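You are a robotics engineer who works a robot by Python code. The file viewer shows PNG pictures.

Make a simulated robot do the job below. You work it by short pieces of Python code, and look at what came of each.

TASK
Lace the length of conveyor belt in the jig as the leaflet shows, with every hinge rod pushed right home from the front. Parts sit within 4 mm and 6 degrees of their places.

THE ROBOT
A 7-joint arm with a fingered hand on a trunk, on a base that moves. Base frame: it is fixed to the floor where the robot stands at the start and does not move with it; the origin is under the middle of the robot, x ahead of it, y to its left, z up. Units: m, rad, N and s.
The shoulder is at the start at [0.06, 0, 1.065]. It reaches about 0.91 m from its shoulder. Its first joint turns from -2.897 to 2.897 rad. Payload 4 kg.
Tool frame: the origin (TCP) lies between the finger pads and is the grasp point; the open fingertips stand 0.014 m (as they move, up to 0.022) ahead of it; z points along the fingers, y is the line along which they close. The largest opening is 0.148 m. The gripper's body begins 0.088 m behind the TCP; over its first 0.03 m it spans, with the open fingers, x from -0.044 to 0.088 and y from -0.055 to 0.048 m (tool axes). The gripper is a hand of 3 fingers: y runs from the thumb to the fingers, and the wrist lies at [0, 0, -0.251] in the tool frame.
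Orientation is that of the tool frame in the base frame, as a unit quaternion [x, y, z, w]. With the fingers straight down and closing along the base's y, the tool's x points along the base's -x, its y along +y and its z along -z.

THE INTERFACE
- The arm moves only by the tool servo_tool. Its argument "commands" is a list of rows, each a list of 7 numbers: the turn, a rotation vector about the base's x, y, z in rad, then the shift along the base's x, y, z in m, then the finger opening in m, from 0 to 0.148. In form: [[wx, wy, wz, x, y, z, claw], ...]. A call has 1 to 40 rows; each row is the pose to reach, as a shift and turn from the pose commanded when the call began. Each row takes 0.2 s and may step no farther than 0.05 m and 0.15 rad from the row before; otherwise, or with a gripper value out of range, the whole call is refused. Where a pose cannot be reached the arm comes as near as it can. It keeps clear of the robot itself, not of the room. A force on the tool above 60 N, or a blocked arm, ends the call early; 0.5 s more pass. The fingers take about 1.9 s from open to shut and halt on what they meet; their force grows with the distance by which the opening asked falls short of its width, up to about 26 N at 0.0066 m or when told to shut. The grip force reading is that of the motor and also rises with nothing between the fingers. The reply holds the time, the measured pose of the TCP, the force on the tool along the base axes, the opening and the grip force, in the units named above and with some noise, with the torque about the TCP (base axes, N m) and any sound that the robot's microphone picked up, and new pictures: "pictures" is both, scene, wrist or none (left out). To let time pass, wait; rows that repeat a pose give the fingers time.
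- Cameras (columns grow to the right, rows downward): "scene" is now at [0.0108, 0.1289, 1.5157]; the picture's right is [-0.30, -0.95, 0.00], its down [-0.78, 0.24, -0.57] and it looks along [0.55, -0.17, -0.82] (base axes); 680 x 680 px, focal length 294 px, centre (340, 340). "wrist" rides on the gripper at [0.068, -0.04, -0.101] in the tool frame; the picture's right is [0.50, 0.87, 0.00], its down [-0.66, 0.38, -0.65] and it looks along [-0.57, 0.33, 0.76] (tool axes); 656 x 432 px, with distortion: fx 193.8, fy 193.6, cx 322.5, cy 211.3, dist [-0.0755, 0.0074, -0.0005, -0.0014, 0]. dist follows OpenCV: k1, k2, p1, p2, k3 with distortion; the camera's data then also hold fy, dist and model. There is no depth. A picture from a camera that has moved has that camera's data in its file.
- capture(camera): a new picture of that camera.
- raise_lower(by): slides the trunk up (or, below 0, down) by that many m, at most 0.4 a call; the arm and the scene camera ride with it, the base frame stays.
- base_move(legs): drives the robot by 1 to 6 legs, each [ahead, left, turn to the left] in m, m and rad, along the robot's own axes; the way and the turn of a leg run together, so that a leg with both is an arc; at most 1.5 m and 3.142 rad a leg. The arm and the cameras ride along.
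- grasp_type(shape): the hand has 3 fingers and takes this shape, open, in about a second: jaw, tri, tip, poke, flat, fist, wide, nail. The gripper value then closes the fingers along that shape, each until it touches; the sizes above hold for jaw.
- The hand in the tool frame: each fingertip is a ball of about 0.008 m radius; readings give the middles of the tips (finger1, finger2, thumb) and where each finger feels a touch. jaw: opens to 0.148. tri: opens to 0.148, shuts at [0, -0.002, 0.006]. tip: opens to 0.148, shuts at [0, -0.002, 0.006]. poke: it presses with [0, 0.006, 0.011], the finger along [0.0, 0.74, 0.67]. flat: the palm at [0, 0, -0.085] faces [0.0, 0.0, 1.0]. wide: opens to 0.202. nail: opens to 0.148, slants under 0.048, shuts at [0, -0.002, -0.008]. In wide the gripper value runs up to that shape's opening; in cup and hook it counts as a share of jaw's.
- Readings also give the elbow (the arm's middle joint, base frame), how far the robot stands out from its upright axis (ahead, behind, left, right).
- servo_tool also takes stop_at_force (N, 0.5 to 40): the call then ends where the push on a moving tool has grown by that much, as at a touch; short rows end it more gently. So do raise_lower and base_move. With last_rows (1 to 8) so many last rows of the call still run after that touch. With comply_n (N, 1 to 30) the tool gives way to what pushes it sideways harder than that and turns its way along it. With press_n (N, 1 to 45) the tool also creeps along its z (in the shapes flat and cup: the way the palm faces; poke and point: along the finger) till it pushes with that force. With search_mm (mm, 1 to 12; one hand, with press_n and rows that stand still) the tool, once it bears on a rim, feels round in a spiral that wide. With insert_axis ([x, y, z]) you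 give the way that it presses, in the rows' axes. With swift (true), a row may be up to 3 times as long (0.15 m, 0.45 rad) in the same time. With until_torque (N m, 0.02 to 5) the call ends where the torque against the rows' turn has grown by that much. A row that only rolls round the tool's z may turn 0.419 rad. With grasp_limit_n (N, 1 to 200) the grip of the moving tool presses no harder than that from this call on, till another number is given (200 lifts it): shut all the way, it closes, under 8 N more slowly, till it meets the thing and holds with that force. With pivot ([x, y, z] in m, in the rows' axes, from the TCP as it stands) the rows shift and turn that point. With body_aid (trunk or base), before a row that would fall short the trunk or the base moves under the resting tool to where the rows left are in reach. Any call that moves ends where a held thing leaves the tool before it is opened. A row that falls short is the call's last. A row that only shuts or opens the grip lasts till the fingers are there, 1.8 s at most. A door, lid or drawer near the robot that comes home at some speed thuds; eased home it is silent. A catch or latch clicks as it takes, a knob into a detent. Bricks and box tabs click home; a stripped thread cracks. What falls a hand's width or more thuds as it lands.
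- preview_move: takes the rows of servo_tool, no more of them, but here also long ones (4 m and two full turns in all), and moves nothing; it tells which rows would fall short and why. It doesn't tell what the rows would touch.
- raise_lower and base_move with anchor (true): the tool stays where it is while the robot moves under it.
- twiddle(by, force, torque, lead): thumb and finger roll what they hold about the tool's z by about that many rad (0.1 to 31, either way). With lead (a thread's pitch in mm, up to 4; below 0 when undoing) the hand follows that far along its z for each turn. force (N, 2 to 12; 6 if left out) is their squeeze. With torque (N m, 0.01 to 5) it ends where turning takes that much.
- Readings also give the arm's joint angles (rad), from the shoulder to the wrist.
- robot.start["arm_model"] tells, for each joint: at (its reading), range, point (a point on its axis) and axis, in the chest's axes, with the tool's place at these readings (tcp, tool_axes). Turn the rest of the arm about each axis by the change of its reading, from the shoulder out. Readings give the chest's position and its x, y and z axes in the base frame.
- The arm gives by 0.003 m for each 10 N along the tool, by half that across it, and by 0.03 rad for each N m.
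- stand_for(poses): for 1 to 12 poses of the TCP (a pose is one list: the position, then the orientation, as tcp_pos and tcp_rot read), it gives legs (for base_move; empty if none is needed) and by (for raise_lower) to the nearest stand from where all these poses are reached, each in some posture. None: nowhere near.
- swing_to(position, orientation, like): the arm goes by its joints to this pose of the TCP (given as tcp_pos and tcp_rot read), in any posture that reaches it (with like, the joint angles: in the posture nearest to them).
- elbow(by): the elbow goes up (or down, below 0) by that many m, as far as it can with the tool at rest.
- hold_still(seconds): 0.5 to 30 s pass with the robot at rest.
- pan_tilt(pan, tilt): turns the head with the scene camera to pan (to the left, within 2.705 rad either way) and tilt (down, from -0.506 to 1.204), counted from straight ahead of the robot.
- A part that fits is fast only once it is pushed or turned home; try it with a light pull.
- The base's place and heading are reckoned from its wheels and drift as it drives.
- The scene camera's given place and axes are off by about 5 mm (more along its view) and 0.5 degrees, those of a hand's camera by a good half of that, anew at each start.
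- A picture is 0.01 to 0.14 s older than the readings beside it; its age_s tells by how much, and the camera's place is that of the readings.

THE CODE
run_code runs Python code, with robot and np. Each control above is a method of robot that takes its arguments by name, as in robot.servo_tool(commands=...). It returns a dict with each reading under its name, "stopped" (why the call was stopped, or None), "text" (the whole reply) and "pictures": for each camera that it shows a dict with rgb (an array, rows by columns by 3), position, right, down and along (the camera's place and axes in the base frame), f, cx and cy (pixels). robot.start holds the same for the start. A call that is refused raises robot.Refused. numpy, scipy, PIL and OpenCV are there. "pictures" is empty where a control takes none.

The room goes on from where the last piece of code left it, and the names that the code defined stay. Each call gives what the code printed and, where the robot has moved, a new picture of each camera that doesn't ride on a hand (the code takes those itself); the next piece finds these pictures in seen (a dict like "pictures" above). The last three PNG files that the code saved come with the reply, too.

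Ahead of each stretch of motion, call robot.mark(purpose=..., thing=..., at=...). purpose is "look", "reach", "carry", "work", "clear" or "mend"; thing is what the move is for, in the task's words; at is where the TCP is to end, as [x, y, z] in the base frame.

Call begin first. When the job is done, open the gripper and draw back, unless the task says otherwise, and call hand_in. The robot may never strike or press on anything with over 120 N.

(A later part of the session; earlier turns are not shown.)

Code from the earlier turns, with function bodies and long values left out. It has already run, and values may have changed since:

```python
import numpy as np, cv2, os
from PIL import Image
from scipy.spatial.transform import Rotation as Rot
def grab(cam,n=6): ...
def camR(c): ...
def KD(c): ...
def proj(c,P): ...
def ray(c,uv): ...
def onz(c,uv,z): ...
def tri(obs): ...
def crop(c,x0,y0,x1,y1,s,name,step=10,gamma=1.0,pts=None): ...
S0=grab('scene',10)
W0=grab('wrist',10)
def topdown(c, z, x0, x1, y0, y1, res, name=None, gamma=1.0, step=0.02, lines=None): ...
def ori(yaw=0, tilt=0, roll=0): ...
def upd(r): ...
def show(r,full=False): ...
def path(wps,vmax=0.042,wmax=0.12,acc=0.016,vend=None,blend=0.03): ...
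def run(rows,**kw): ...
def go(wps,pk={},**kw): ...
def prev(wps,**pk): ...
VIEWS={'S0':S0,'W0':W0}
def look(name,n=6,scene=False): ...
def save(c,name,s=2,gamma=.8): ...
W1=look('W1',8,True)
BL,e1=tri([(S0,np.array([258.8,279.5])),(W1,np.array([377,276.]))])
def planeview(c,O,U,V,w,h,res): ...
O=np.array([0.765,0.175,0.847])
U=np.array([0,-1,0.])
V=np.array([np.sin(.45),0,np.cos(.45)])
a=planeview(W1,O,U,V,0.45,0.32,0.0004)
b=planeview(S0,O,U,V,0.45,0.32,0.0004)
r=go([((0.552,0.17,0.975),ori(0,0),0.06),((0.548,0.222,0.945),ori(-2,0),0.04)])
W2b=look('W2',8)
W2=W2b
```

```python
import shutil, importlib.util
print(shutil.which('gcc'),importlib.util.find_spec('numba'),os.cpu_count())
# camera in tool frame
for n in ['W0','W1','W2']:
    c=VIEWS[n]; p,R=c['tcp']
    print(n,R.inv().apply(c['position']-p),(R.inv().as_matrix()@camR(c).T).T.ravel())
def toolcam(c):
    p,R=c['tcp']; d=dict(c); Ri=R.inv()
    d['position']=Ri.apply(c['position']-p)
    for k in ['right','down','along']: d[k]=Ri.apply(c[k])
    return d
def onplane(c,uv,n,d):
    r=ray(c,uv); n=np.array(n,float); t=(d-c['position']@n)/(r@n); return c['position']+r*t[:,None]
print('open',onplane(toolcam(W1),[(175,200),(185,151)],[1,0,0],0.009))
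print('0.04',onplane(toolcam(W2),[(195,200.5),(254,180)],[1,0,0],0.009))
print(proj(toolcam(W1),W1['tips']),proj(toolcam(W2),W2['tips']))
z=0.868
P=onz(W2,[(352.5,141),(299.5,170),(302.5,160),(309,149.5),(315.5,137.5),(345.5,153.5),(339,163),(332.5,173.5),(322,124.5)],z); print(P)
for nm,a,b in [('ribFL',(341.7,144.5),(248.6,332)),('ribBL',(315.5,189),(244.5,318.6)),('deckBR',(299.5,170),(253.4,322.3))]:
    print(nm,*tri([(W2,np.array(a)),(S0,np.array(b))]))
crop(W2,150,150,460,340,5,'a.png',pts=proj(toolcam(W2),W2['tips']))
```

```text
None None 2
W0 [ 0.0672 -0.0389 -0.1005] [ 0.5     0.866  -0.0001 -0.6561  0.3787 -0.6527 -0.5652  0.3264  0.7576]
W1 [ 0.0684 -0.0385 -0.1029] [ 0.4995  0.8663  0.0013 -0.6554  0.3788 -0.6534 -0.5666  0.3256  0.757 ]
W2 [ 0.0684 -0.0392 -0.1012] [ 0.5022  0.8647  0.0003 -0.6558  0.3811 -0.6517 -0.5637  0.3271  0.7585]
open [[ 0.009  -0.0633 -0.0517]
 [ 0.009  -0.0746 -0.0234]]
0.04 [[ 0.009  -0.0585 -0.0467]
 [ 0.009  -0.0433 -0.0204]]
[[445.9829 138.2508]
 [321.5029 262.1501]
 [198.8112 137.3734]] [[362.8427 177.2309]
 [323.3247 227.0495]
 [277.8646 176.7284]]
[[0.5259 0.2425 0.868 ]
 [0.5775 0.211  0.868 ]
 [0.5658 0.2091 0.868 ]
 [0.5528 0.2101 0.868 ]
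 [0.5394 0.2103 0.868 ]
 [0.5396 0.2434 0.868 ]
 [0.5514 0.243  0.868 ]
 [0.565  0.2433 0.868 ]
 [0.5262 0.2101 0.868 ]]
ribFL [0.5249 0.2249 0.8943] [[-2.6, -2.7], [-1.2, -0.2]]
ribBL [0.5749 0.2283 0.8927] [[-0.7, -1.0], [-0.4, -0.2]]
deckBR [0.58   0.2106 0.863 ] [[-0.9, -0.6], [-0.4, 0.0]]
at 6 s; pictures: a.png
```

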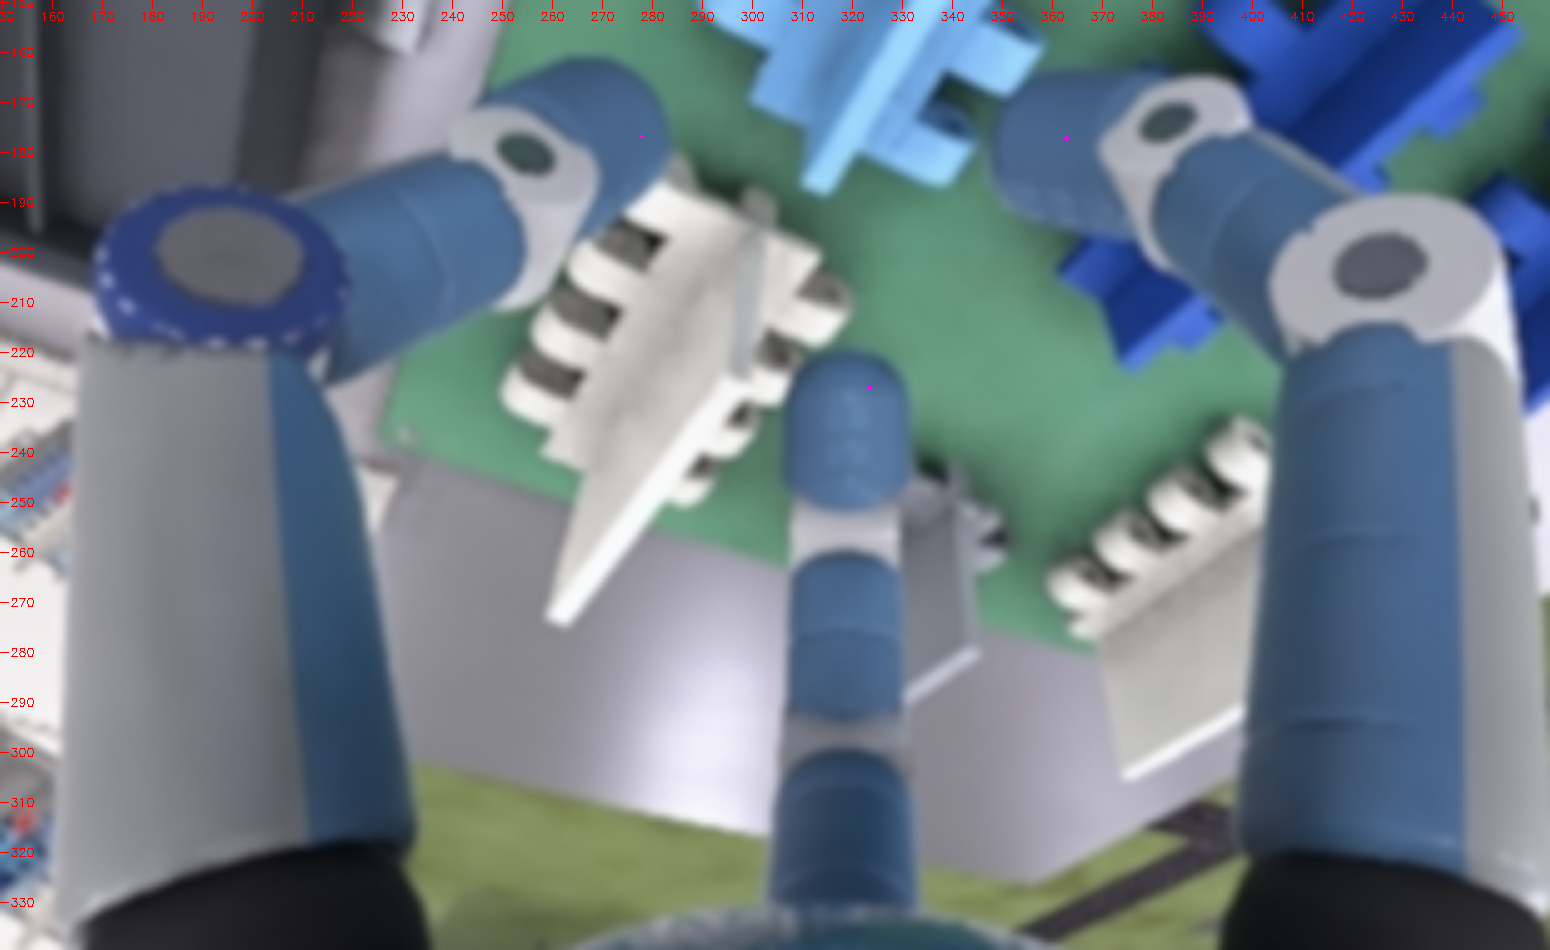

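```python
from scipy.ndimage import map_coordinates, gaussian_filter
CAM_T=np.array([0.0679,-0.0400,-0.1013])
_a=np.radians(30);_e=np.arcsin(0.7576)
CAM_R=np.array([[0.5,0.8660,0],[-0.6561,0.3788,-0.6527],[-0.5653,0.3264,0.7576]]); u,s,vt=np.linalg.svd(CAM_R); CAM_R=u@vt
def toolpose(c):
    Rt=camR(c).T@CAM_R
    return c['position']-Rt@CAM_T, Rot.from_matrix(Rt)
PAR={}
def setp(**k): PAR.update(k)
for pre in 'ws':
    for k in ['rx','ry','rz','tx','ty','tz']: PAR[pre+k]=0.
setp(zm=0.849,P=0.052,kp=0.026,kw=0.012,Rk=0.009,hz=0.010,dw=0.016,dt=0.005,rt=0.005,rh=0.025,fh=0.052,kb=0.004,rhole=0.005,eg=0.0003)
def cc(c,p=None):
    p=p or PAR; pre='w' if 'dist' in c else 's'
    R=camR(c); d={k:c[k] for k in c if k not in('position','right','down','along')}
    d['position']=c['position']+R.T@np.array([p[pre+'tx'],p[pre+'ty'],p[pre+'tz']])
    R=Rot.from_rotvec([p[pre+'rx'],p[pre+'ry'],p[pre+'rz']]).as_matrix()@R
    if 'stand' in c and c['stand']:
        s=c['stand']; Q=Rot.from_euler('z',p[s+'a']).as_matrix()
        d['position']=Q@d['position']+np.array([p[s+'x'],p[s+'y'],0]); R=R@Q.T
    d['right'],d['down'],d['along']=R; return d
def seg(a,b,n):
    a=np.array(a,float);b=np.array(b,float); t=((np.arange(n)+0.5)/n*0.8+0.1)[:,None]
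    return a+(b-a)*t, np.repeat((b-a)[None]/np.linalg.norm(b-a),n,0)
def cat(E): return np.vstack([e[0] for e in E]),np.vstack([e[1] for e in E])
def mod_geo(kind,p,cam):
    nk=4 if kind in 'DW' else 2; Lh=nk*p['kp']/2-p['eg']; zd=p['hz']+p['Rk']; zt=zd+(p['fh'] if kind in 'WG' else p['rh'])
    r=p['rt']/2; dw=p['dw']; Rk=p['Rk']; hz=p['hz']; E=[]; 
    B=[((-Lh,-r,zd),(Lh,r,zt)),((-Lh,-dw,zd-p['dt']),(Lh,dw,zd)),((-Lh,-p['kb'],0),(Lh,p['kb'],zd))]; C=[]
    for s in (1,-1):
        E.append(seg((-Lh,s*r,zt),(Lh,s*r,zt),6*nk)); E.append(seg((s*Lh,-r,zt),(s*Lh,r,zt),2))
        for q in (1,-1):
            E.append(seg((s*Lh,q*r,zd),(s*Lh,q*r,zt),6)); E.append(seg((s*Lh,q*r,zd),(s*Lh,q*dw,zd),4))
            E.append(seg((s*Lh,q*p['kb'],0.001),(s*Lh,q*p['kb'],zd-p['dt']),2))
        E.append(seg((s*Lh,-p['kb'],0),(s*Lh,p['kb'],0),2))
        yh=s*p['P']/2
        for k in range(nk):
            xa=s*(Lh-k*p['kp']); xb=xa-s*p['kw']; xc=xa-s*p['kp'] if k<nk-1 else -s*Lh
            E.append(seg((xb,s*dw,zd),(xc,s*dw,zd),4))
            for x in (xa,xb):
                E.append(seg((x,s*dw,zd),(x,yh,zd),3))
                th=np.linspace(0.2,4.2,12)
                E.append((np.c_[np.full(12,x),yh+s*Rk*np.sin(th),hz+Rk*np.cos(th)],np.c_[np.zeros(12),s*np.cos(th),-np.sin(th)]))
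            v=np.array([cam[1]-yh,cam[2]-hz]); dist=np.linalg.norm(v); a0=np.arctan2(v[1],v[0]); da=np.arccos(min(Rk/dist,1))
            for a in (a0+da,a0-da):
                y,z=yh+Rk*np.cos(a),hz+Rk*np.sin(a); e=seg((xa,y,z),(xb,y,z),4)
                if s*np.cos(a)<0 and np.sin(a)>-0.3: e=(e[0]*[1,0,0]+[0,0,zd-0.002],e[1])
                E.append(e)
            lo,hi=min(xa,xb),max(xa,xb); C.append((lo,hi,yh,hz,Rk)); B.append(((lo,min(yh,s*dw),zd-p['dt']),(hi,max(yh,s*dw),zd)))
    return (*cat(E),B,C)
def hits(o,P,B,C,eps=0.0012):
    # is the segment o->P blocked (local frame)
    d=P-o; L=np.linalg.norm(d,axis=1); d=d/L[:,None]; out=np.zeros(len(P),bool); d=np.where(np.abs(d)<1e-9,1e-9,d); sh=0.00012
    for lo,hi in B:
        t0=(np.array(lo)+sh-o)/d; t1=(np.array(hi)-sh-o)/d
        a=np.minimum(t0,t1).max(1); b=np.maximum(t0,t1).min(1); out|=(a<b)&(a<L)&(b>0)
    for lo,hi,y,z,R in C:
        oy=o[1]-y;oz=o[2]-z; A=d[:,1]**2+d[:,2]**2; Bq=oy*d[:,1]+oz*d[:,2]; D=Bq**2-A*(oy*oy+oz*oz-(R-sh)**2)
        ok=D>0; sq=np.sqrt(np.maximum(D,0)); t0=(lo+sh-o[0])/d[:,0]; t1=(hi-sh-o[0])/d[:,0]
        a=np.maximum((-Bq-sq)/A,np.minimum(t0,t1)); b=np.minimum((-Bq+sq)/A,np.maximum(t0,t1)); out|=ok&(a<b)&(a<L)&(b>0)
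    return out
def mat_geo(n,p,cam):
    a,b=p['matl']/2,p['matw']/2
    return (*cat([seg((-a,-b,0),(a,-b,0),40),seg((-a,b,0),(a,b,0),40),seg((-a,-b,0),(-a,b,0),30),seg((a,-b,0),(a,b,0),30)]),[],[])
setp(matl=0.42,matw=0.30,MLx=0.535,MLy=0.308,MLa=0.,MRx=0.538,MRy=-0.452,MRa=0.)
# jig: origin at the centre of the slot field, on the bed
setp(Jx=0.588,Jy=-0.073,Jz=0.879,Ja=0.,jw=0.197,jf=0.085,jb=0.080,jbt=0.006,jbh=0.012,jro=0.0095,jri=0.0075,jrh=0.007,jsf=0.079,jst=0.004,jsh=0.009,jh=0.034)
def jig_geo(n,p,cam):
    w,f,b=p['jw'],p['jf'],p['jb']; bb=b+p['jbt']; bh=p['jbh']; h=p['jh']; E=[]
    B=[((-f,-w,-h),(bb,w,0)),((b,-w,0),(bb,w,bh))]
    E+=[seg((-f,-w,0),(-f,w,0),30),seg((-f,-w,-h),(-f,w,-h),30),seg((b,-w,bh),(b,w,bh),30),seg((bb,-w,bh),(bb,w,bh),30),seg((b,-w,0),(b,w,0),30)]
    for s in (1,-1):
        E+=[seg((-f,s*w,0),(b,s*w,0),20),seg((-f,s*w,0),(-f,s*w,-h),5),seg((b,s*w,0),(b,s*w,bh),2)]
    for i in range(7):
        y=(3-i)*p['P']; sf=p['jsf']; ro=p['jro']
        for s in (1,-1):
            E.append(seg((-sf,y+s*ro,p['jrh']),(b,y+s*ro,p['jrh']),14))
            E.append(seg((-sf,y+s*p['jri'],p['jrh']),(b,y+s*p['jri'],p['jrh']),14))
            B.append(((-sf,y+min(s*ro,s*p['jri']),0),(b,y+max(s*ro,s*p['jri']),p['jrh'])))
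        E.append(seg((-sf,y-ro,p['jsh']),(-sf,y+ro,p['jsh']),4)); B.append(((-sf-p['jst'],y-ro,0),(-sf,y+ro,p['jsh'])))
    return (*cat(E),B,[])
MODS={'W1':(0.66,0.405,0),'G1':(0.69,0.315,-5),'W2':(0.655,0.222,0),'L1':(0.552,0.2265,-1),'D1':(0.512,0.405,0),'D2':(0.535,0.313,-4),'D3':(0.395,0.404,0),'D4':(0.408,0.315,7),'D5':(0.428,0.208,2),
'L2':(0.697,-0.365,-8),'G2':(0.68,-0.463,-32),'L3':(0.56,-0.36,0),'L4':(0.595,-0.455,0),'L5':(0.597,-0.555,0)}
for n,(x,y,a) in MODS.items(): setp(**{n+'x':x,n+'y':y,n+'a':np.radians(a),n+'z':0.,n+'r':0.,n+'p':0.})
def opose(n,p):
    R=Rot.from_euler('ZYX',[p[n+'a'],p.get(n+'p',0),p.get(n+'r',0)]).as_matrix()
    z=p['Jz'] if n=='J' else p['zm']+p.get(n+'z',0)
    return np.array([p[n+'x'],p[n+'y'],z]),R
def geo(n,p,campos):
    t,R=opose(n,p); cam=R.T@(campos-t)
    f=jig_geo if n=='J' else mat_geo if n[0]=='M' else rod_geo if n[0]=='R' else None
    g=f(n,p,cam) if f else mod_geo(n[0],p,cam)
    return t,R,cam,g
def fingerchain(tip):
    rr=np.hypot(tip[0],tip[1]); e=np.array([tip[0],tip[1],0])/rr
    kr=np.interp(rr,[0.008,0.03,0.082],[0.054,0.059,0.064]); kz=np.interp(rr,[0.008,0.03,0.082],[-0.040,-0.046,-0.052])
    return e*0.04+[0,0,-0.095],e*kr+[0,0,kz],np.array(tip)
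def handmask(c):
    m=np.zeros(c['rgb'].shape[:2],np.uint8)
    if 'dist' not in c:
        for poly in c.get('mask',[]): cv2.fillPoly(m,[np.array(poly,np.int32)],1)
        return m
    p,R=toolpose(c); k=cc(dict(c,stand=None))
    for tip in c['tips']:
        a,b,t=fingerchain(tip)
        for u,v,r0,r1 in ((a,b,0.013,0.014),(b,t,0.014,0.0105)):
            for s in np.linspace(0,1,25):
                P=p+R.apply(u+(v-u)*s); uv=proj(k,P)[0]; dep=(P-k['position'])@k['along']
                cv2.circle(m,(int(uv[0]),int(uv[1])),int(194*(r0+(r1-r0)*s)/max(dep,0.03))+1,1,-1)
    cv2.fillPoly(m,[np.array([(130,432),(150,360),(320,322),(480,350),(495,432)])],1)
    return m
def samples(c,n,p,occl):
    k=cc(c,p); t,R,cam,(P,T,B,C)=geo(n,p,k['position']); vis=~hits(cam,P,B,C); Pw=P@R.T+t
    for m in occl:
        if m==n or m[0]=='M': continue
        t2,R2,cam2,(_,_,B2,C2)=geo(m,p,k['position']); vis&=~hits(cam2,(Pw-t2)@R2,B2,C2)
    q=(Pw-k['position'])@camR(k).T; vis&=(q[:,2]>0.02)&(np.hypot(q[:,0],q[:,1])<2.6*q[:,2])
    uv=proj(k,Pw); tt=proj(k,Pw+1e-4*T@R.T)-uv; ln=np.linalg.norm(tt,axis=1)+1e-12; nr=np.c_[-tt[:,1],tt[:,0]]/ln[:,None]
    h,w=c['rgb'].shape[:2]; vis&=(uv[:,0]>4)&(uv[:,0]<w-5)&(uv[:,1]>4)&(uv[:,1]<h-5)
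    if 'hm' not in c: c['hm']=handmask(c)
    ij=np.clip(np.nan_to_num(uv),0,[w-1,h-1]).astype(int); vis&=c['hm'][ij[:,1],ij[:,0]]==0
    vis&=ln>0.25*1e-4*c['f']/np.linalg.norm(q,axis=1)
    return uv,nr,vis
def overlay(c,names,box,s,name,p=None,gamma=.8):
    p=p or PAR; pts=[]
    for n in names:
        uv,nr,vis=samples(c,n,p,names); pts+=list(uv[vis])
    crop(c,*box,s,name,pts=pts,gamma=gamma,step=20)
S0['mask']=[[(440,372),(522,272),(540,210),(680,90),(680,680),(290,680),(295,450),(340,408),(405,412)]]
S1=VIEWS['SW2']; S1['mask']=[[(180,200),(280,170),(385,210),(380,270),(450,420),(520,680),(290,680),(295,450),(365,400),(310,275),(268,262),(268,318),(238,330),(218,322),(205,275),(180,240)]]
S2=VIEWS['SW1']; S2['mask']=[[(335,150),(510,150),(500,250),(470,420),(520,680),(290,680),(295,450),(385,410),(412,240),(398,275),(362,275),(360,308),(342,308),(328,260)]]
W0['tips']=W1['tips']
ALL=list(MODS)+['J','ML','MR']
overlay(W2,ALL,(0,0,656,320),2.4,'a.png'); overlay(W1,ALL,(0,0,656,320),2.4,'b.png'); overlay(S0,ALL,(150,230,520,440),4,'c.png')
```

```text
at 6 s; pictures: a.png, b.png, c.png
```

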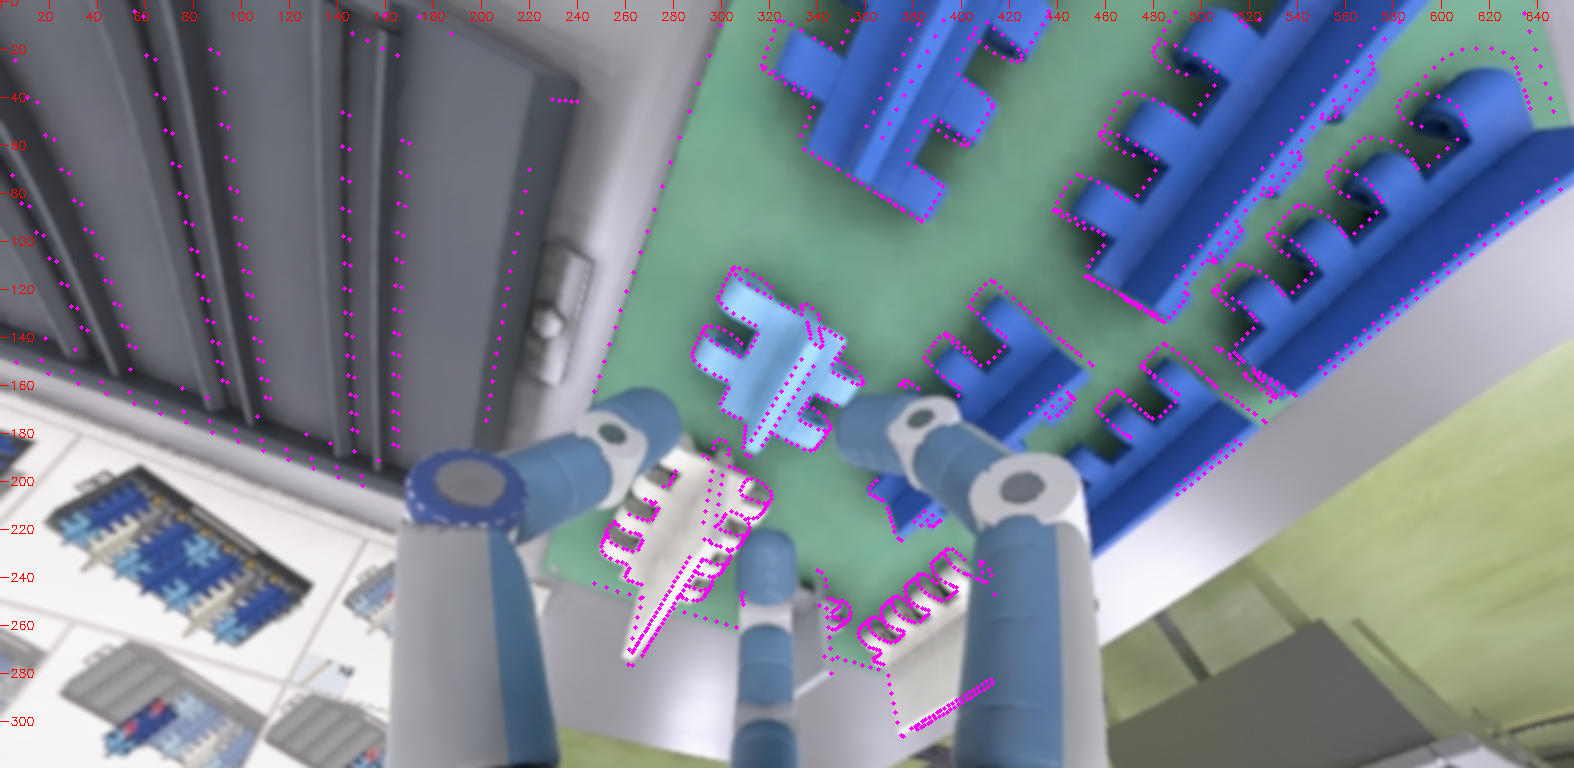

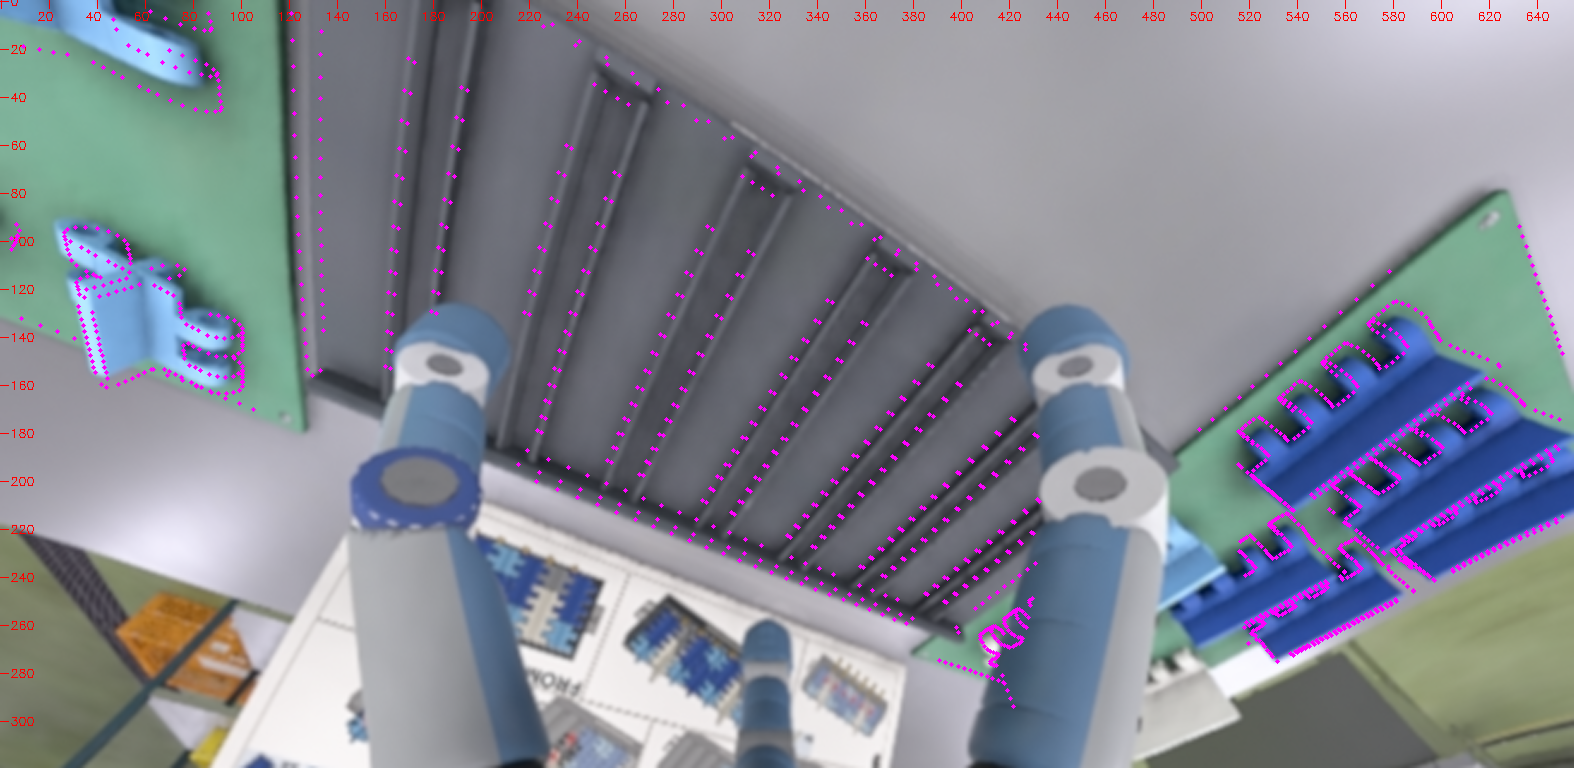

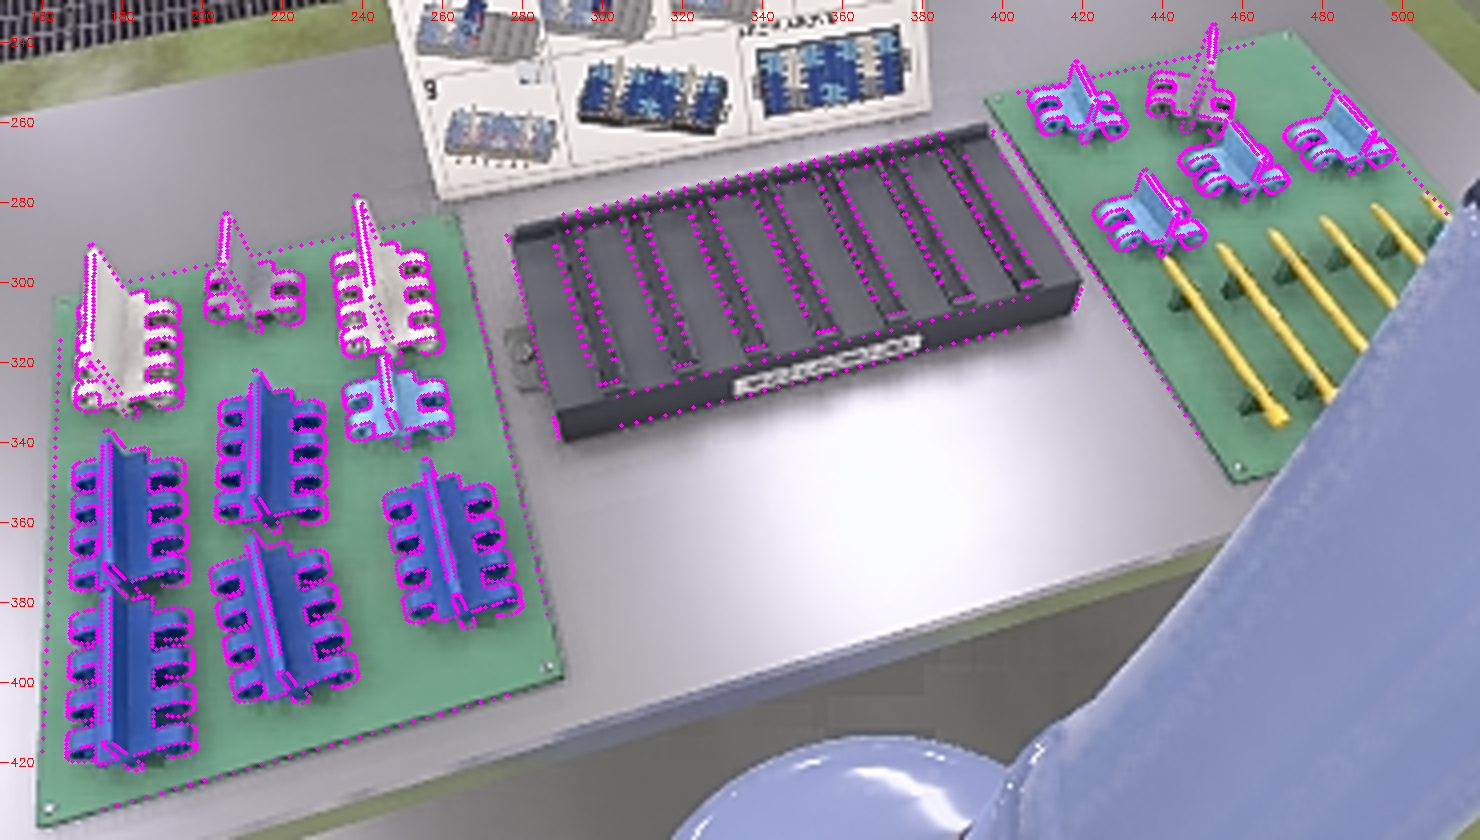

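```python
import time
def feat(c,kind):
    key='f_'+kind
    if key not in c:
        im=c['rgb'].astype(np.float32)
        if kind=='mat': f=(im[...,1]-0.5*(im[...,0]+im[...,2]))[...,None]*2
        elif kind=='jig': f=im.mean(2)[...,None]*4
        elif kind=='rod': f=((im[...,0]+im[...,1])/2-im[...,2])[...,None]
        else: f=np.dstack([im*0.6,(im[...,2]-im[...,1])*1.0])
        c[key]=f
    return c[key]
def assoc(c,n,p,occl,rng,thr=4):
    uv,nr,vis=samples(c,n,p,occl); idx=np.where(vis)[0]
    if len(idx)==0: return None
    f=feat(c,{'M':'mat','J':'jig','R':'rod'}.get(n[0],'mod')); uv=uv[idx];nr=nr[idx]; tg=np.c_[nr[:,1],-nr[:,0]]
    st=0.25; s=np.arange(-rng-1,rng+1.01,st); prof=0
    for o in (-0.8,0,0.8):
        X=uv[:,None,:]+s[None,:,None]*nr[:,None,:]+o*tg[:,None,:]
        prof=prof+np.stack([map_coordinates(f[...,k],[X[...,1],X[...,0]],order=1,mode='nearest') for k in range(f.shape[2])],-1)/3
    g=gaussian_filter(prof,(0,2.4,0),order=(0,1,0),mode='nearest')/st; g=np.linalg.norm(g,axis=2)
    pk=np.zeros_like(g,bool); pk[:,1:-1]=(g[:,1:-1]>g[:,:-2])&(g[:,1:-1]>=g[:,2:]); pk&=(np.abs(s)<=rng)[None]
    sc=np.where(pk&(g>thr),np.sqrt(g)*np.exp(-0.5*(s/(0.6*rng))**2),0); j=sc.argmax(1); ar=np.arange(len(j)); ok=sc[ar,j]>0
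    j=np.clip(j,1,len(s)-2); a,b,d=g[ar,j-1],g[ar,j],g[ar,j+1]; off=s[j]+st*0.5*(a-d)/np.minimum(a-2*b+d,-1e-6)
    return dict(c=c,n=n,idx=idx[ok],tgt=(uv+off[:,None]*nr)[ok],nr=nr[ok],w=np.minimum(1,b[ok]/15)**.5*c.get('wt',1.0),nv=len(idx))
def resid(A,p):
    k=cc(A['c'],p); t,R,cam,(P,T,B,C)=geo(A['n'],p,k['position'])
    return ((proj(k,P[A['idx']]@R.T+t)-A['tgt'])*A['nr']).sum(1)
OWN=lambda key:(key[:-1] if key[0].isupper() and len(key)>1 and key!='Rk' else None)
def fit(views,names,free,rngs,prior={},occl=None,verbose=True,sig=0.5,extra=None,its=2):
    occl=occl or names
    for rng in rngs:
        As=[A for c in views for n in names if n not in c.get('skip',()) and (A:=assoc(c,n,PAR,[m for m in occl if m not in c.get('skip',())],rng)) is not None and len(A['idx'])>2]
        for it in range(its):
            H=np.zeros((len(free),)*2); g=np.zeros(len(free))
            for A in As:
                r=resid(A,PAR); J=np.zeros((len(r),len(free)))
                for i,k in enumerate(free):
                    o=OWN(k)
                    if o and o!=A['n'] and o!=A['c'].get('stand'): continue
                    if k[0] in 'ws' and k[1] in 'rt' and len(k)==3 and (k[0]=='w')!=('dist' in A['c']): continue
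                    if k[0]=='j' and A['n']!='J': continue
                    q=dict(PAR); q[k]+=1e-5; J[:,i]=(resid(A,q)-r)/1e-5
                sg=max(sig,rng/4); w=A['w']**2/(1+(r/sg)**2)/sg**2*0.1; A['r']=r
                H+=J.T@(J*w[:,None]); g+=J.T@(w*r)
            if extra:
                r=extra(PAR); J=np.array([(extra(dict(PAR,**{k:PAR[k]+1e-5}))-r)/1e-5 for k in free]).T; H+=J.T@J; g+=J.T@r
            for i,k in enumerate(free):
                if k in prior: m,s=prior[k]; H[i,i]+=1/s**2; g[i]+=(PAR[k]-m)/s**2
                H[i,i]+=1/(0.3 if k[-1] in 'apr' and OWN(k) else 0.02)**2
            d=-np.linalg.solve(H,g)
            for i,k in enumerate(free): PAR[k]+=d[i]
    sd=np.sqrt(np.diag(np.linalg.inv(H)))
    if verbose:
        rr=np.concatenate([A['r'] for A in As]); print('n',len(rr),'of',sum(A['nv'] for A in As),'median |r| %.2f'%np.median(np.abs(rr)))
        print('  '.join(('%s %.2f°(%.2f)'%(k,np.degrees(PAR[k]),np.degrees(s)) if (k[-1] in 'apr' and OWN(k)) or k[:2] in('wr','sr') else '%s %.2f(%.2f)'%(k,PAR[k]*1e3,s*1e3)) for k,s in zip(free,sd)))
    return As
CAMP=[pre+k for pre in 'ws' for k in ['rx','ry','rz','tx','ty','tz']]
PRI={k:(0,{'wr':0.005,'wt':0.002,'sr':0.008,'st':0.005}[k[:2]]) for k in CAMP}
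for c in (S0,S1,S2): c['wt']=0.7
MATP=['zm','matl','matw','MLx','MLy','MLa','MRx','MRy','MRa']
t=time.time()
As=fit([S0,S1,S2,W0,W1,W2],['ML','MR'],CAMP+MATP,[10,6,4,2,2],PRI,occl=ALL); print(time.time()-t)
overlay(W2,ALL,(0,0,656,320),2.4,'a.png'); overlay(W1,ALL,(0,0,656,320),2.4,'b.png')
```

```text
n 914 of 932 median |r| 0.10
wrx 0.19°(0.12)  wry -0.23°(0.13)  wrz 0.11°(0.10)  wtx 0.20(1.84)  wty 0.00(1.86)  wtz 0.61(1.84)  srx 0.08°(0.18)  sry 0.25°(0.12)  srz -0.24°(0.08)  stx 1.75(2.60)  sty -0.98(3.01)  stz -3.04(2.26)  zm 851.49(1.99)  matl 422.95(1.12)  matw 305.08(0.97)  MLx 536.62(2.25)  MLy 312.59(1.92)  MLa 0.40°(0.13)  MRx 539.29(2.43)  MRy -454.53(2.24)  MRa -0.03°(0.20)
5.200892210006714
at 6 s; pictures: a.png, b.png
```

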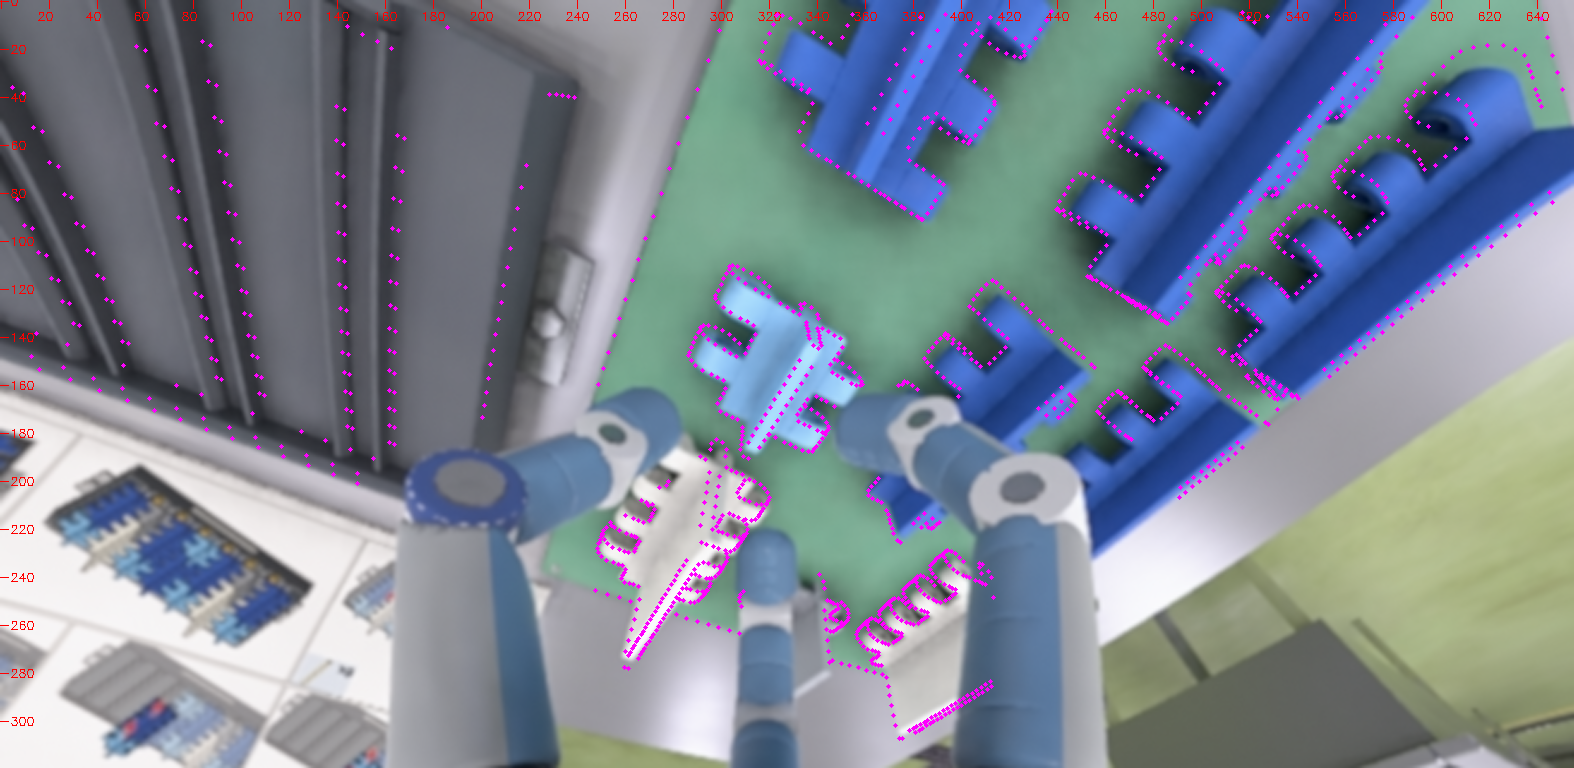

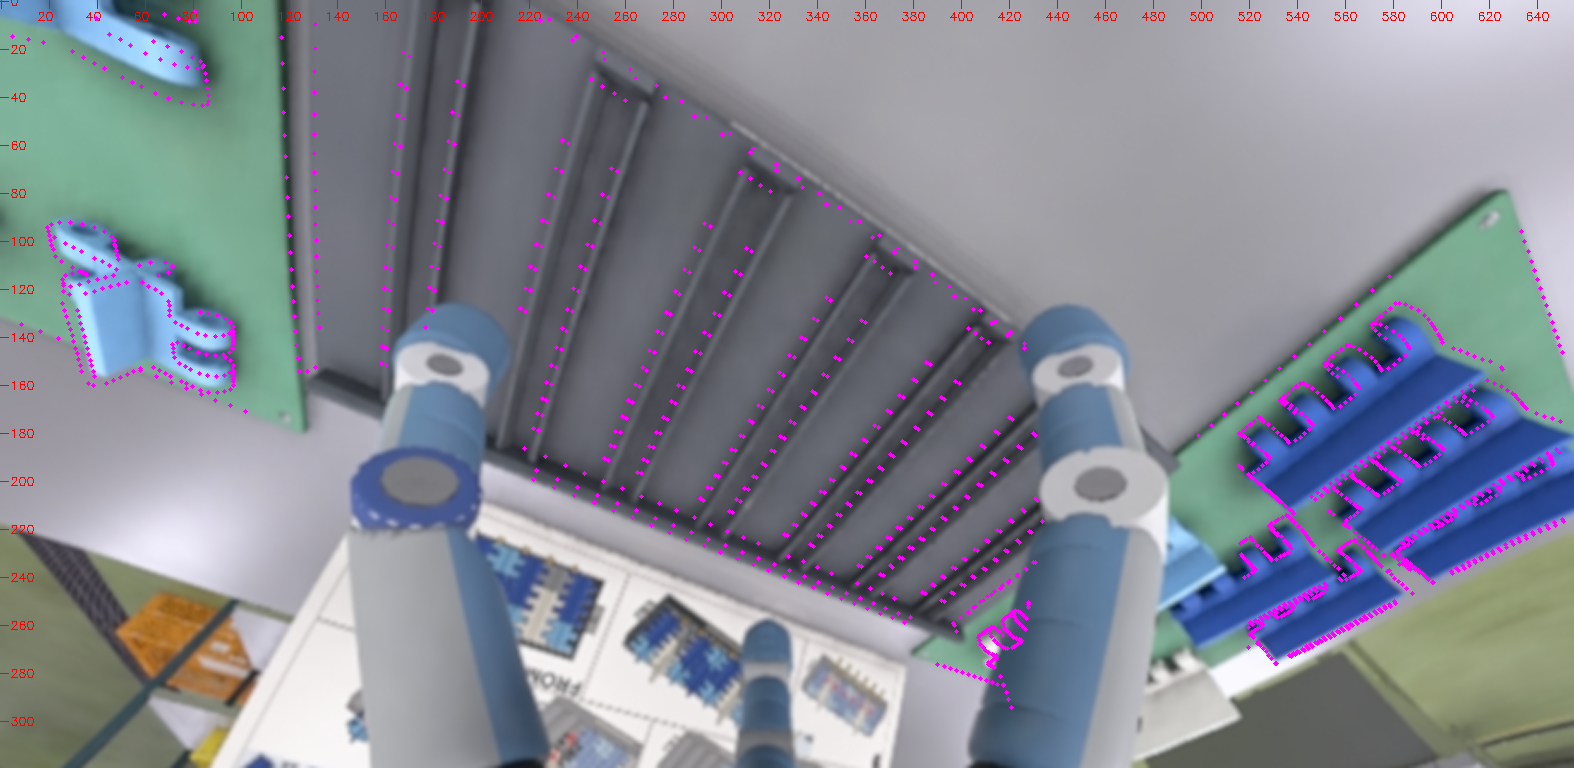

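```python
def mat_geo(n,p,cam):
    a,b=p[n+'l']/2,p[n+'w']/2
    return (*cat([seg((-a,-b,0),(a,-b,0),40),seg((-a,b,0),(a,b,0),40),seg((-a,-b,0),(-a,b,0),30),seg((a,-b,0),(a,b,0),30)]),[],[])
setp(MLl=.423,MRl=.423,MLw=.305,MRw=.305)
MATP=['zm','MLl','MLw','MRl','MRw','MLx','MLy','MLa','MRx','MRy','MRa']
def pp(n,k='xya'): return [n+a for a in k]
t=time.time()
for n in MODS:
    fit([S0],[n],pp(n),[3,2,1.5],occl=ALL,verbose=False)
for n in MODS:
    fit([S0,W0,W1,W2],[n],pp(n),[3,2],occl=ALL,verbose=False)
DIM=['P','kp','kw','Rk','hz','dw','rt','rh','fh','kb','eg']
As=fit([S0,S1,W0,W1,W2],list(MODS)+['ML','MR'],CAMP+MATP+[d for d in DIM]+sum([pp(n) for n in MODS],[]),[3,2,1.5],PRI,occl=ALL); print(time.time()-t)
overlay(W2,ALL,(240,0,656,320),3.8,'a.png'); overlay(W1,ALL,(0,0,656,320),2.4,'b.png')
```

```text
n 10416 of 11016 median |r| 0.21
wrx 0.29°(0.04)  wry -0.28°(0.03)  wrz 0.23°(0.03)  wtx 0.75(1.72)  wty -0.03(1.78)  wtz 0.47(1.79)  srx 0.10°(0.12)  sry 0.16°(0.08)  srz -0.19°(0.05)  stx -0.42(2.14)  sty -1.85(2.39)  stz -2.68(1.94)  zm 852.51(1.90)  MLl 421.41(1.30)  MLw 304.13(0.87)  MRl 422.96(1.11)  MRw 305.39(1.20)  MLx 536.16(1.82)  MLy 312.70(1.79)  MLa 0.36°(0.12)  MRx 539.57(1.88)  MRy -453.47(1.82)  MRa 0.04°(0.21)  P 51.01(0.35)  kp 25.33(0.06)  kw 12.08(0.11)  Rk 7.41(0.12)  hz 10.27(0.47)  dw 16.31(0.15)  rt 5.82(0.20)  rh 22.21(0.21)  fh 48.49(0.48)  kb 4.01(0.50)  eg 0.21(0.10)  W1x 662.13(1.79)  W1y 410.35(1.81)  W1a -2.69°(0.56)  G1x 692.81(1.91)  G1y 318.66(1.83)  G1a -6.17°(1.52)  W2x 655.77(1.77)  W2y 224.75(1.71)  W2a -3.06°(0.34)  L1x 551.55(1.74)  L1y 227.92(1.72)  L1a 0.75°(0.42)  D1x 512.41(1.75)  D1y 408.98(1.80)  D1a 1.88°(0.44)  D2x 536.10(1.74)  D2y 316.17(1.76)  D2a -5.22°(0.36)  D3x 395.02(1.75)  D3y 408.07(1.79)  D3a 0.45°(0.32)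  D4x 407.88(1.75)  D4y 318.46(1.76)  D4a 6.68°(0.25)  D5x 429.34(1.74)  D5y 211.18(1.73)  D5a 3.20°(0.24)  L2x 693.05(1.81)  L2y -361.93(1.73)  L2a -9.29°(0.57)  G2x 683.66(2.02)  G2y -465.05(1.86)  G2a -33.76°(1.58)  L3x 555.99(1.78)  L3y -358.10(1.73)  L3a 2.32°(0.73)  L4x 599.29(1.94)  L4y -451.06(1.75)  L4a 1.14°(1.22)  L5x 596.15(2.17)  L5y -553.33(2.11)  L5a -9.56°(2.17)
56.01671624183655
at 6 s; pictures: a.png, b.png
```

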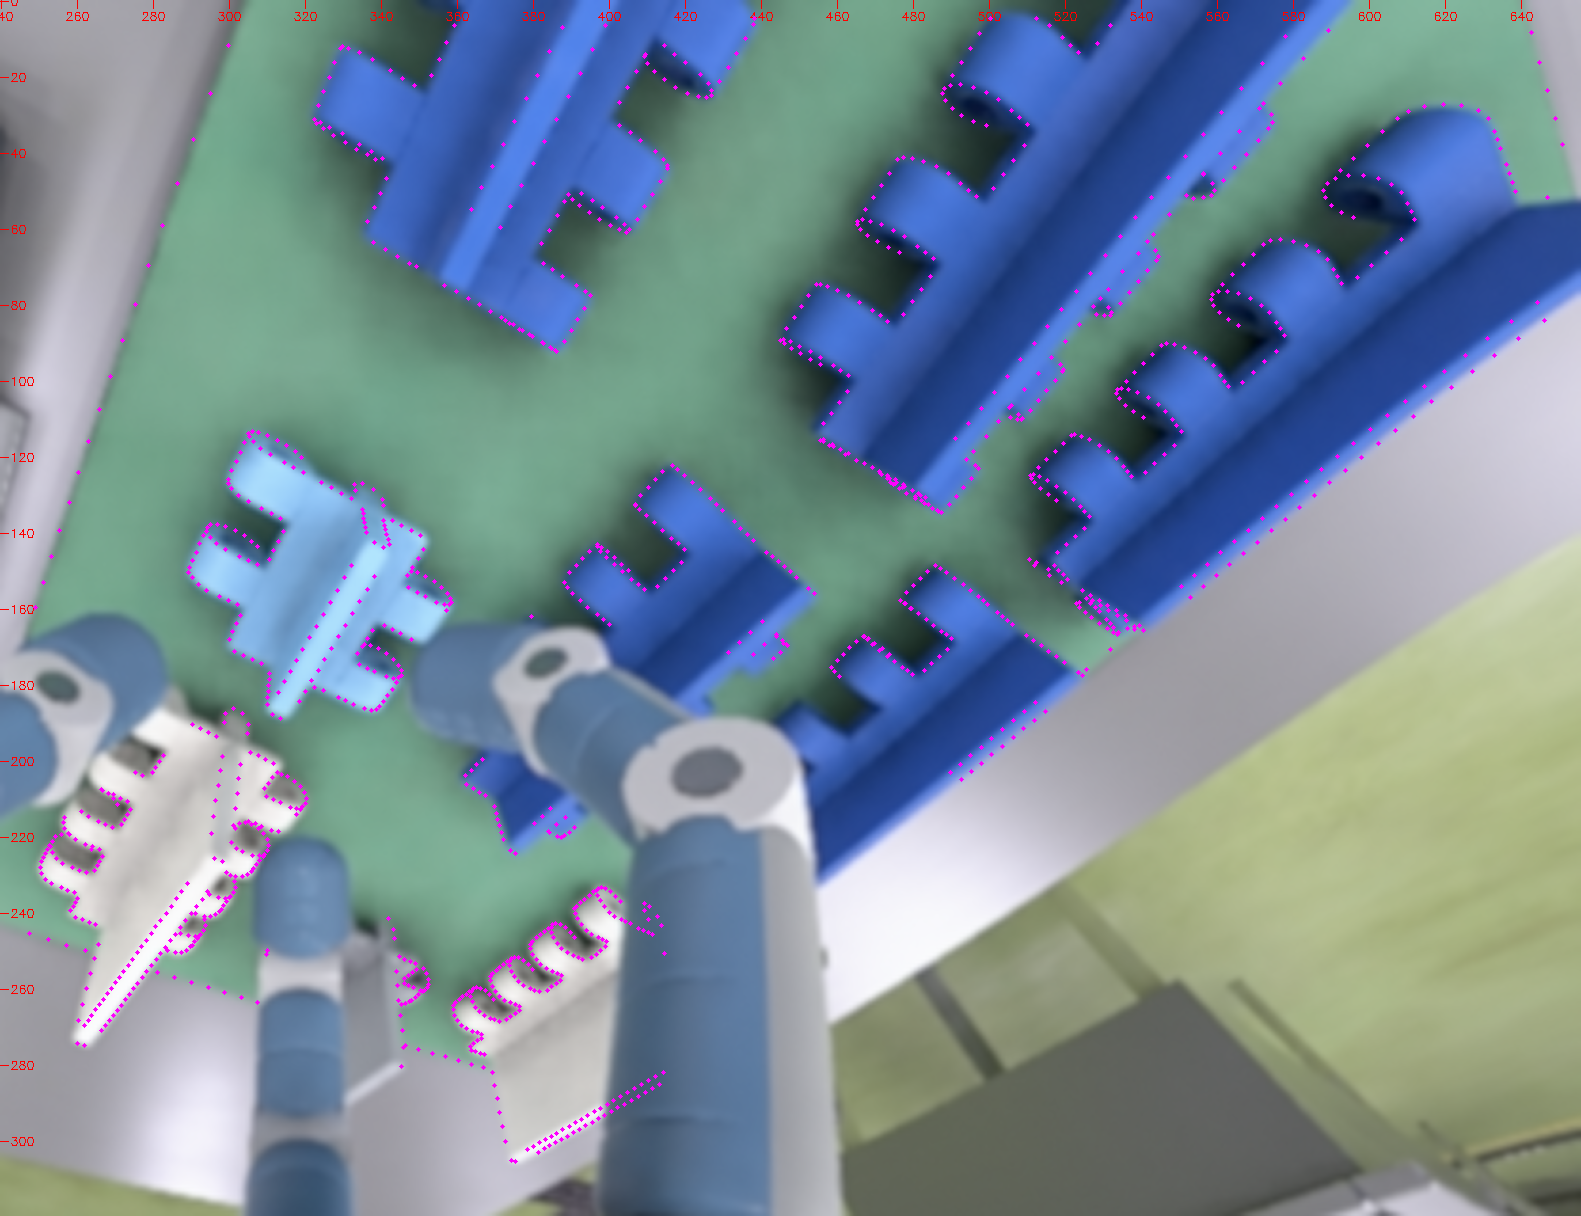

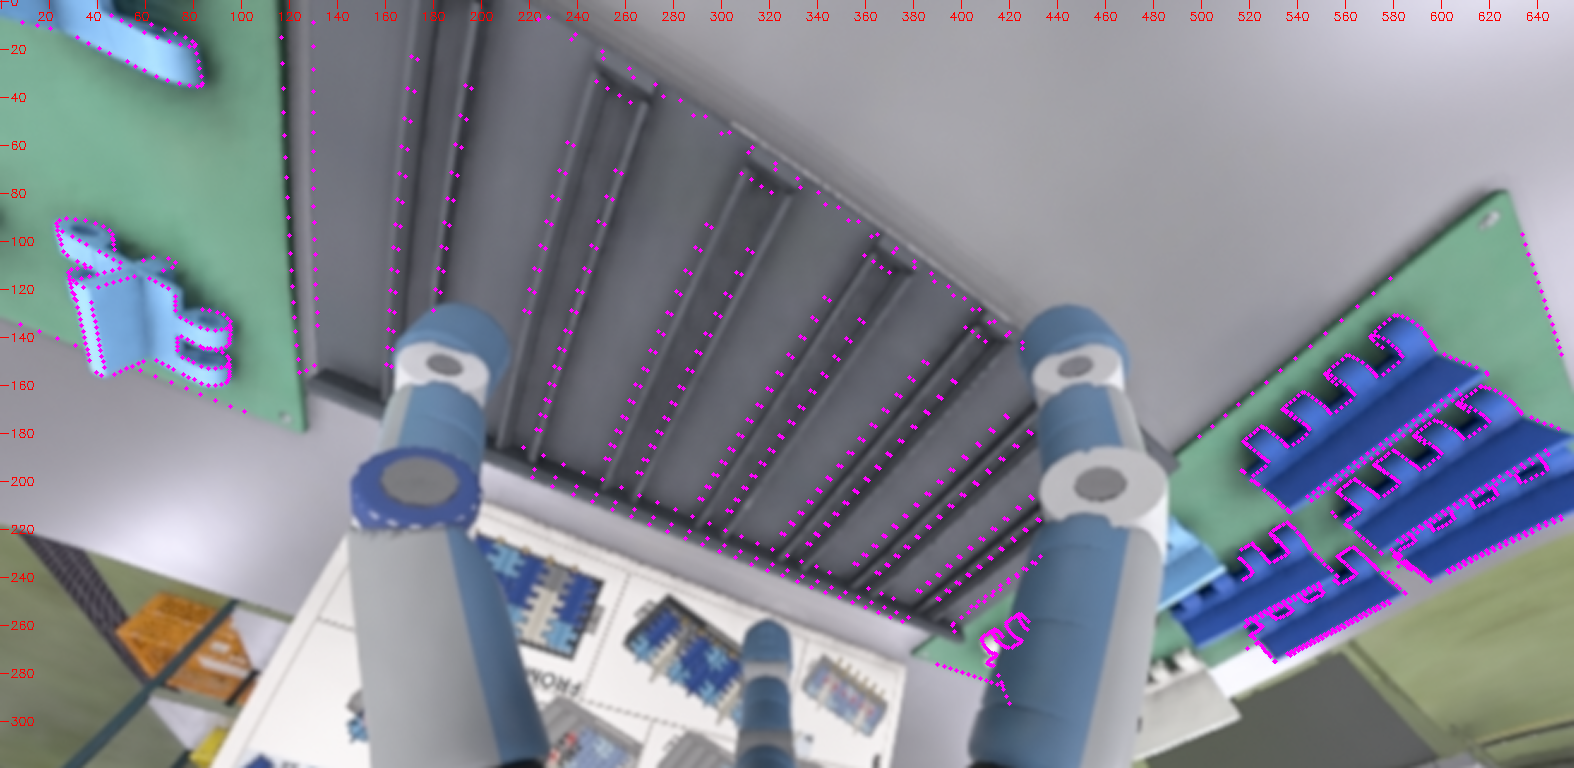

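```python
a=topdown(cc(W1),0.891,0.485,0.69,-0.02,0.14,0.0002,'a.png',gamma=.7,step=0.01)
b=topdown(cc(W2),0.891,0.485,0.69,-0.02,0.14,0.0002,'b.png',gamma=.7,step=0.01)
Image.fromarray(np.hstack([np.array(Image.open('a.png')),np.array(Image.open('b.png'))])).save('a.png')
crop(W1,230,10,400,130,9,'b.png',gamma=.6)
topdown(cc(W1),0.891,0.485,0.69,-0.28,0.0,0.0002,'c.png',gamma=.7,step=0.01);
```

```text
at 6 s; pictures: a.png, b.png, c.png
```

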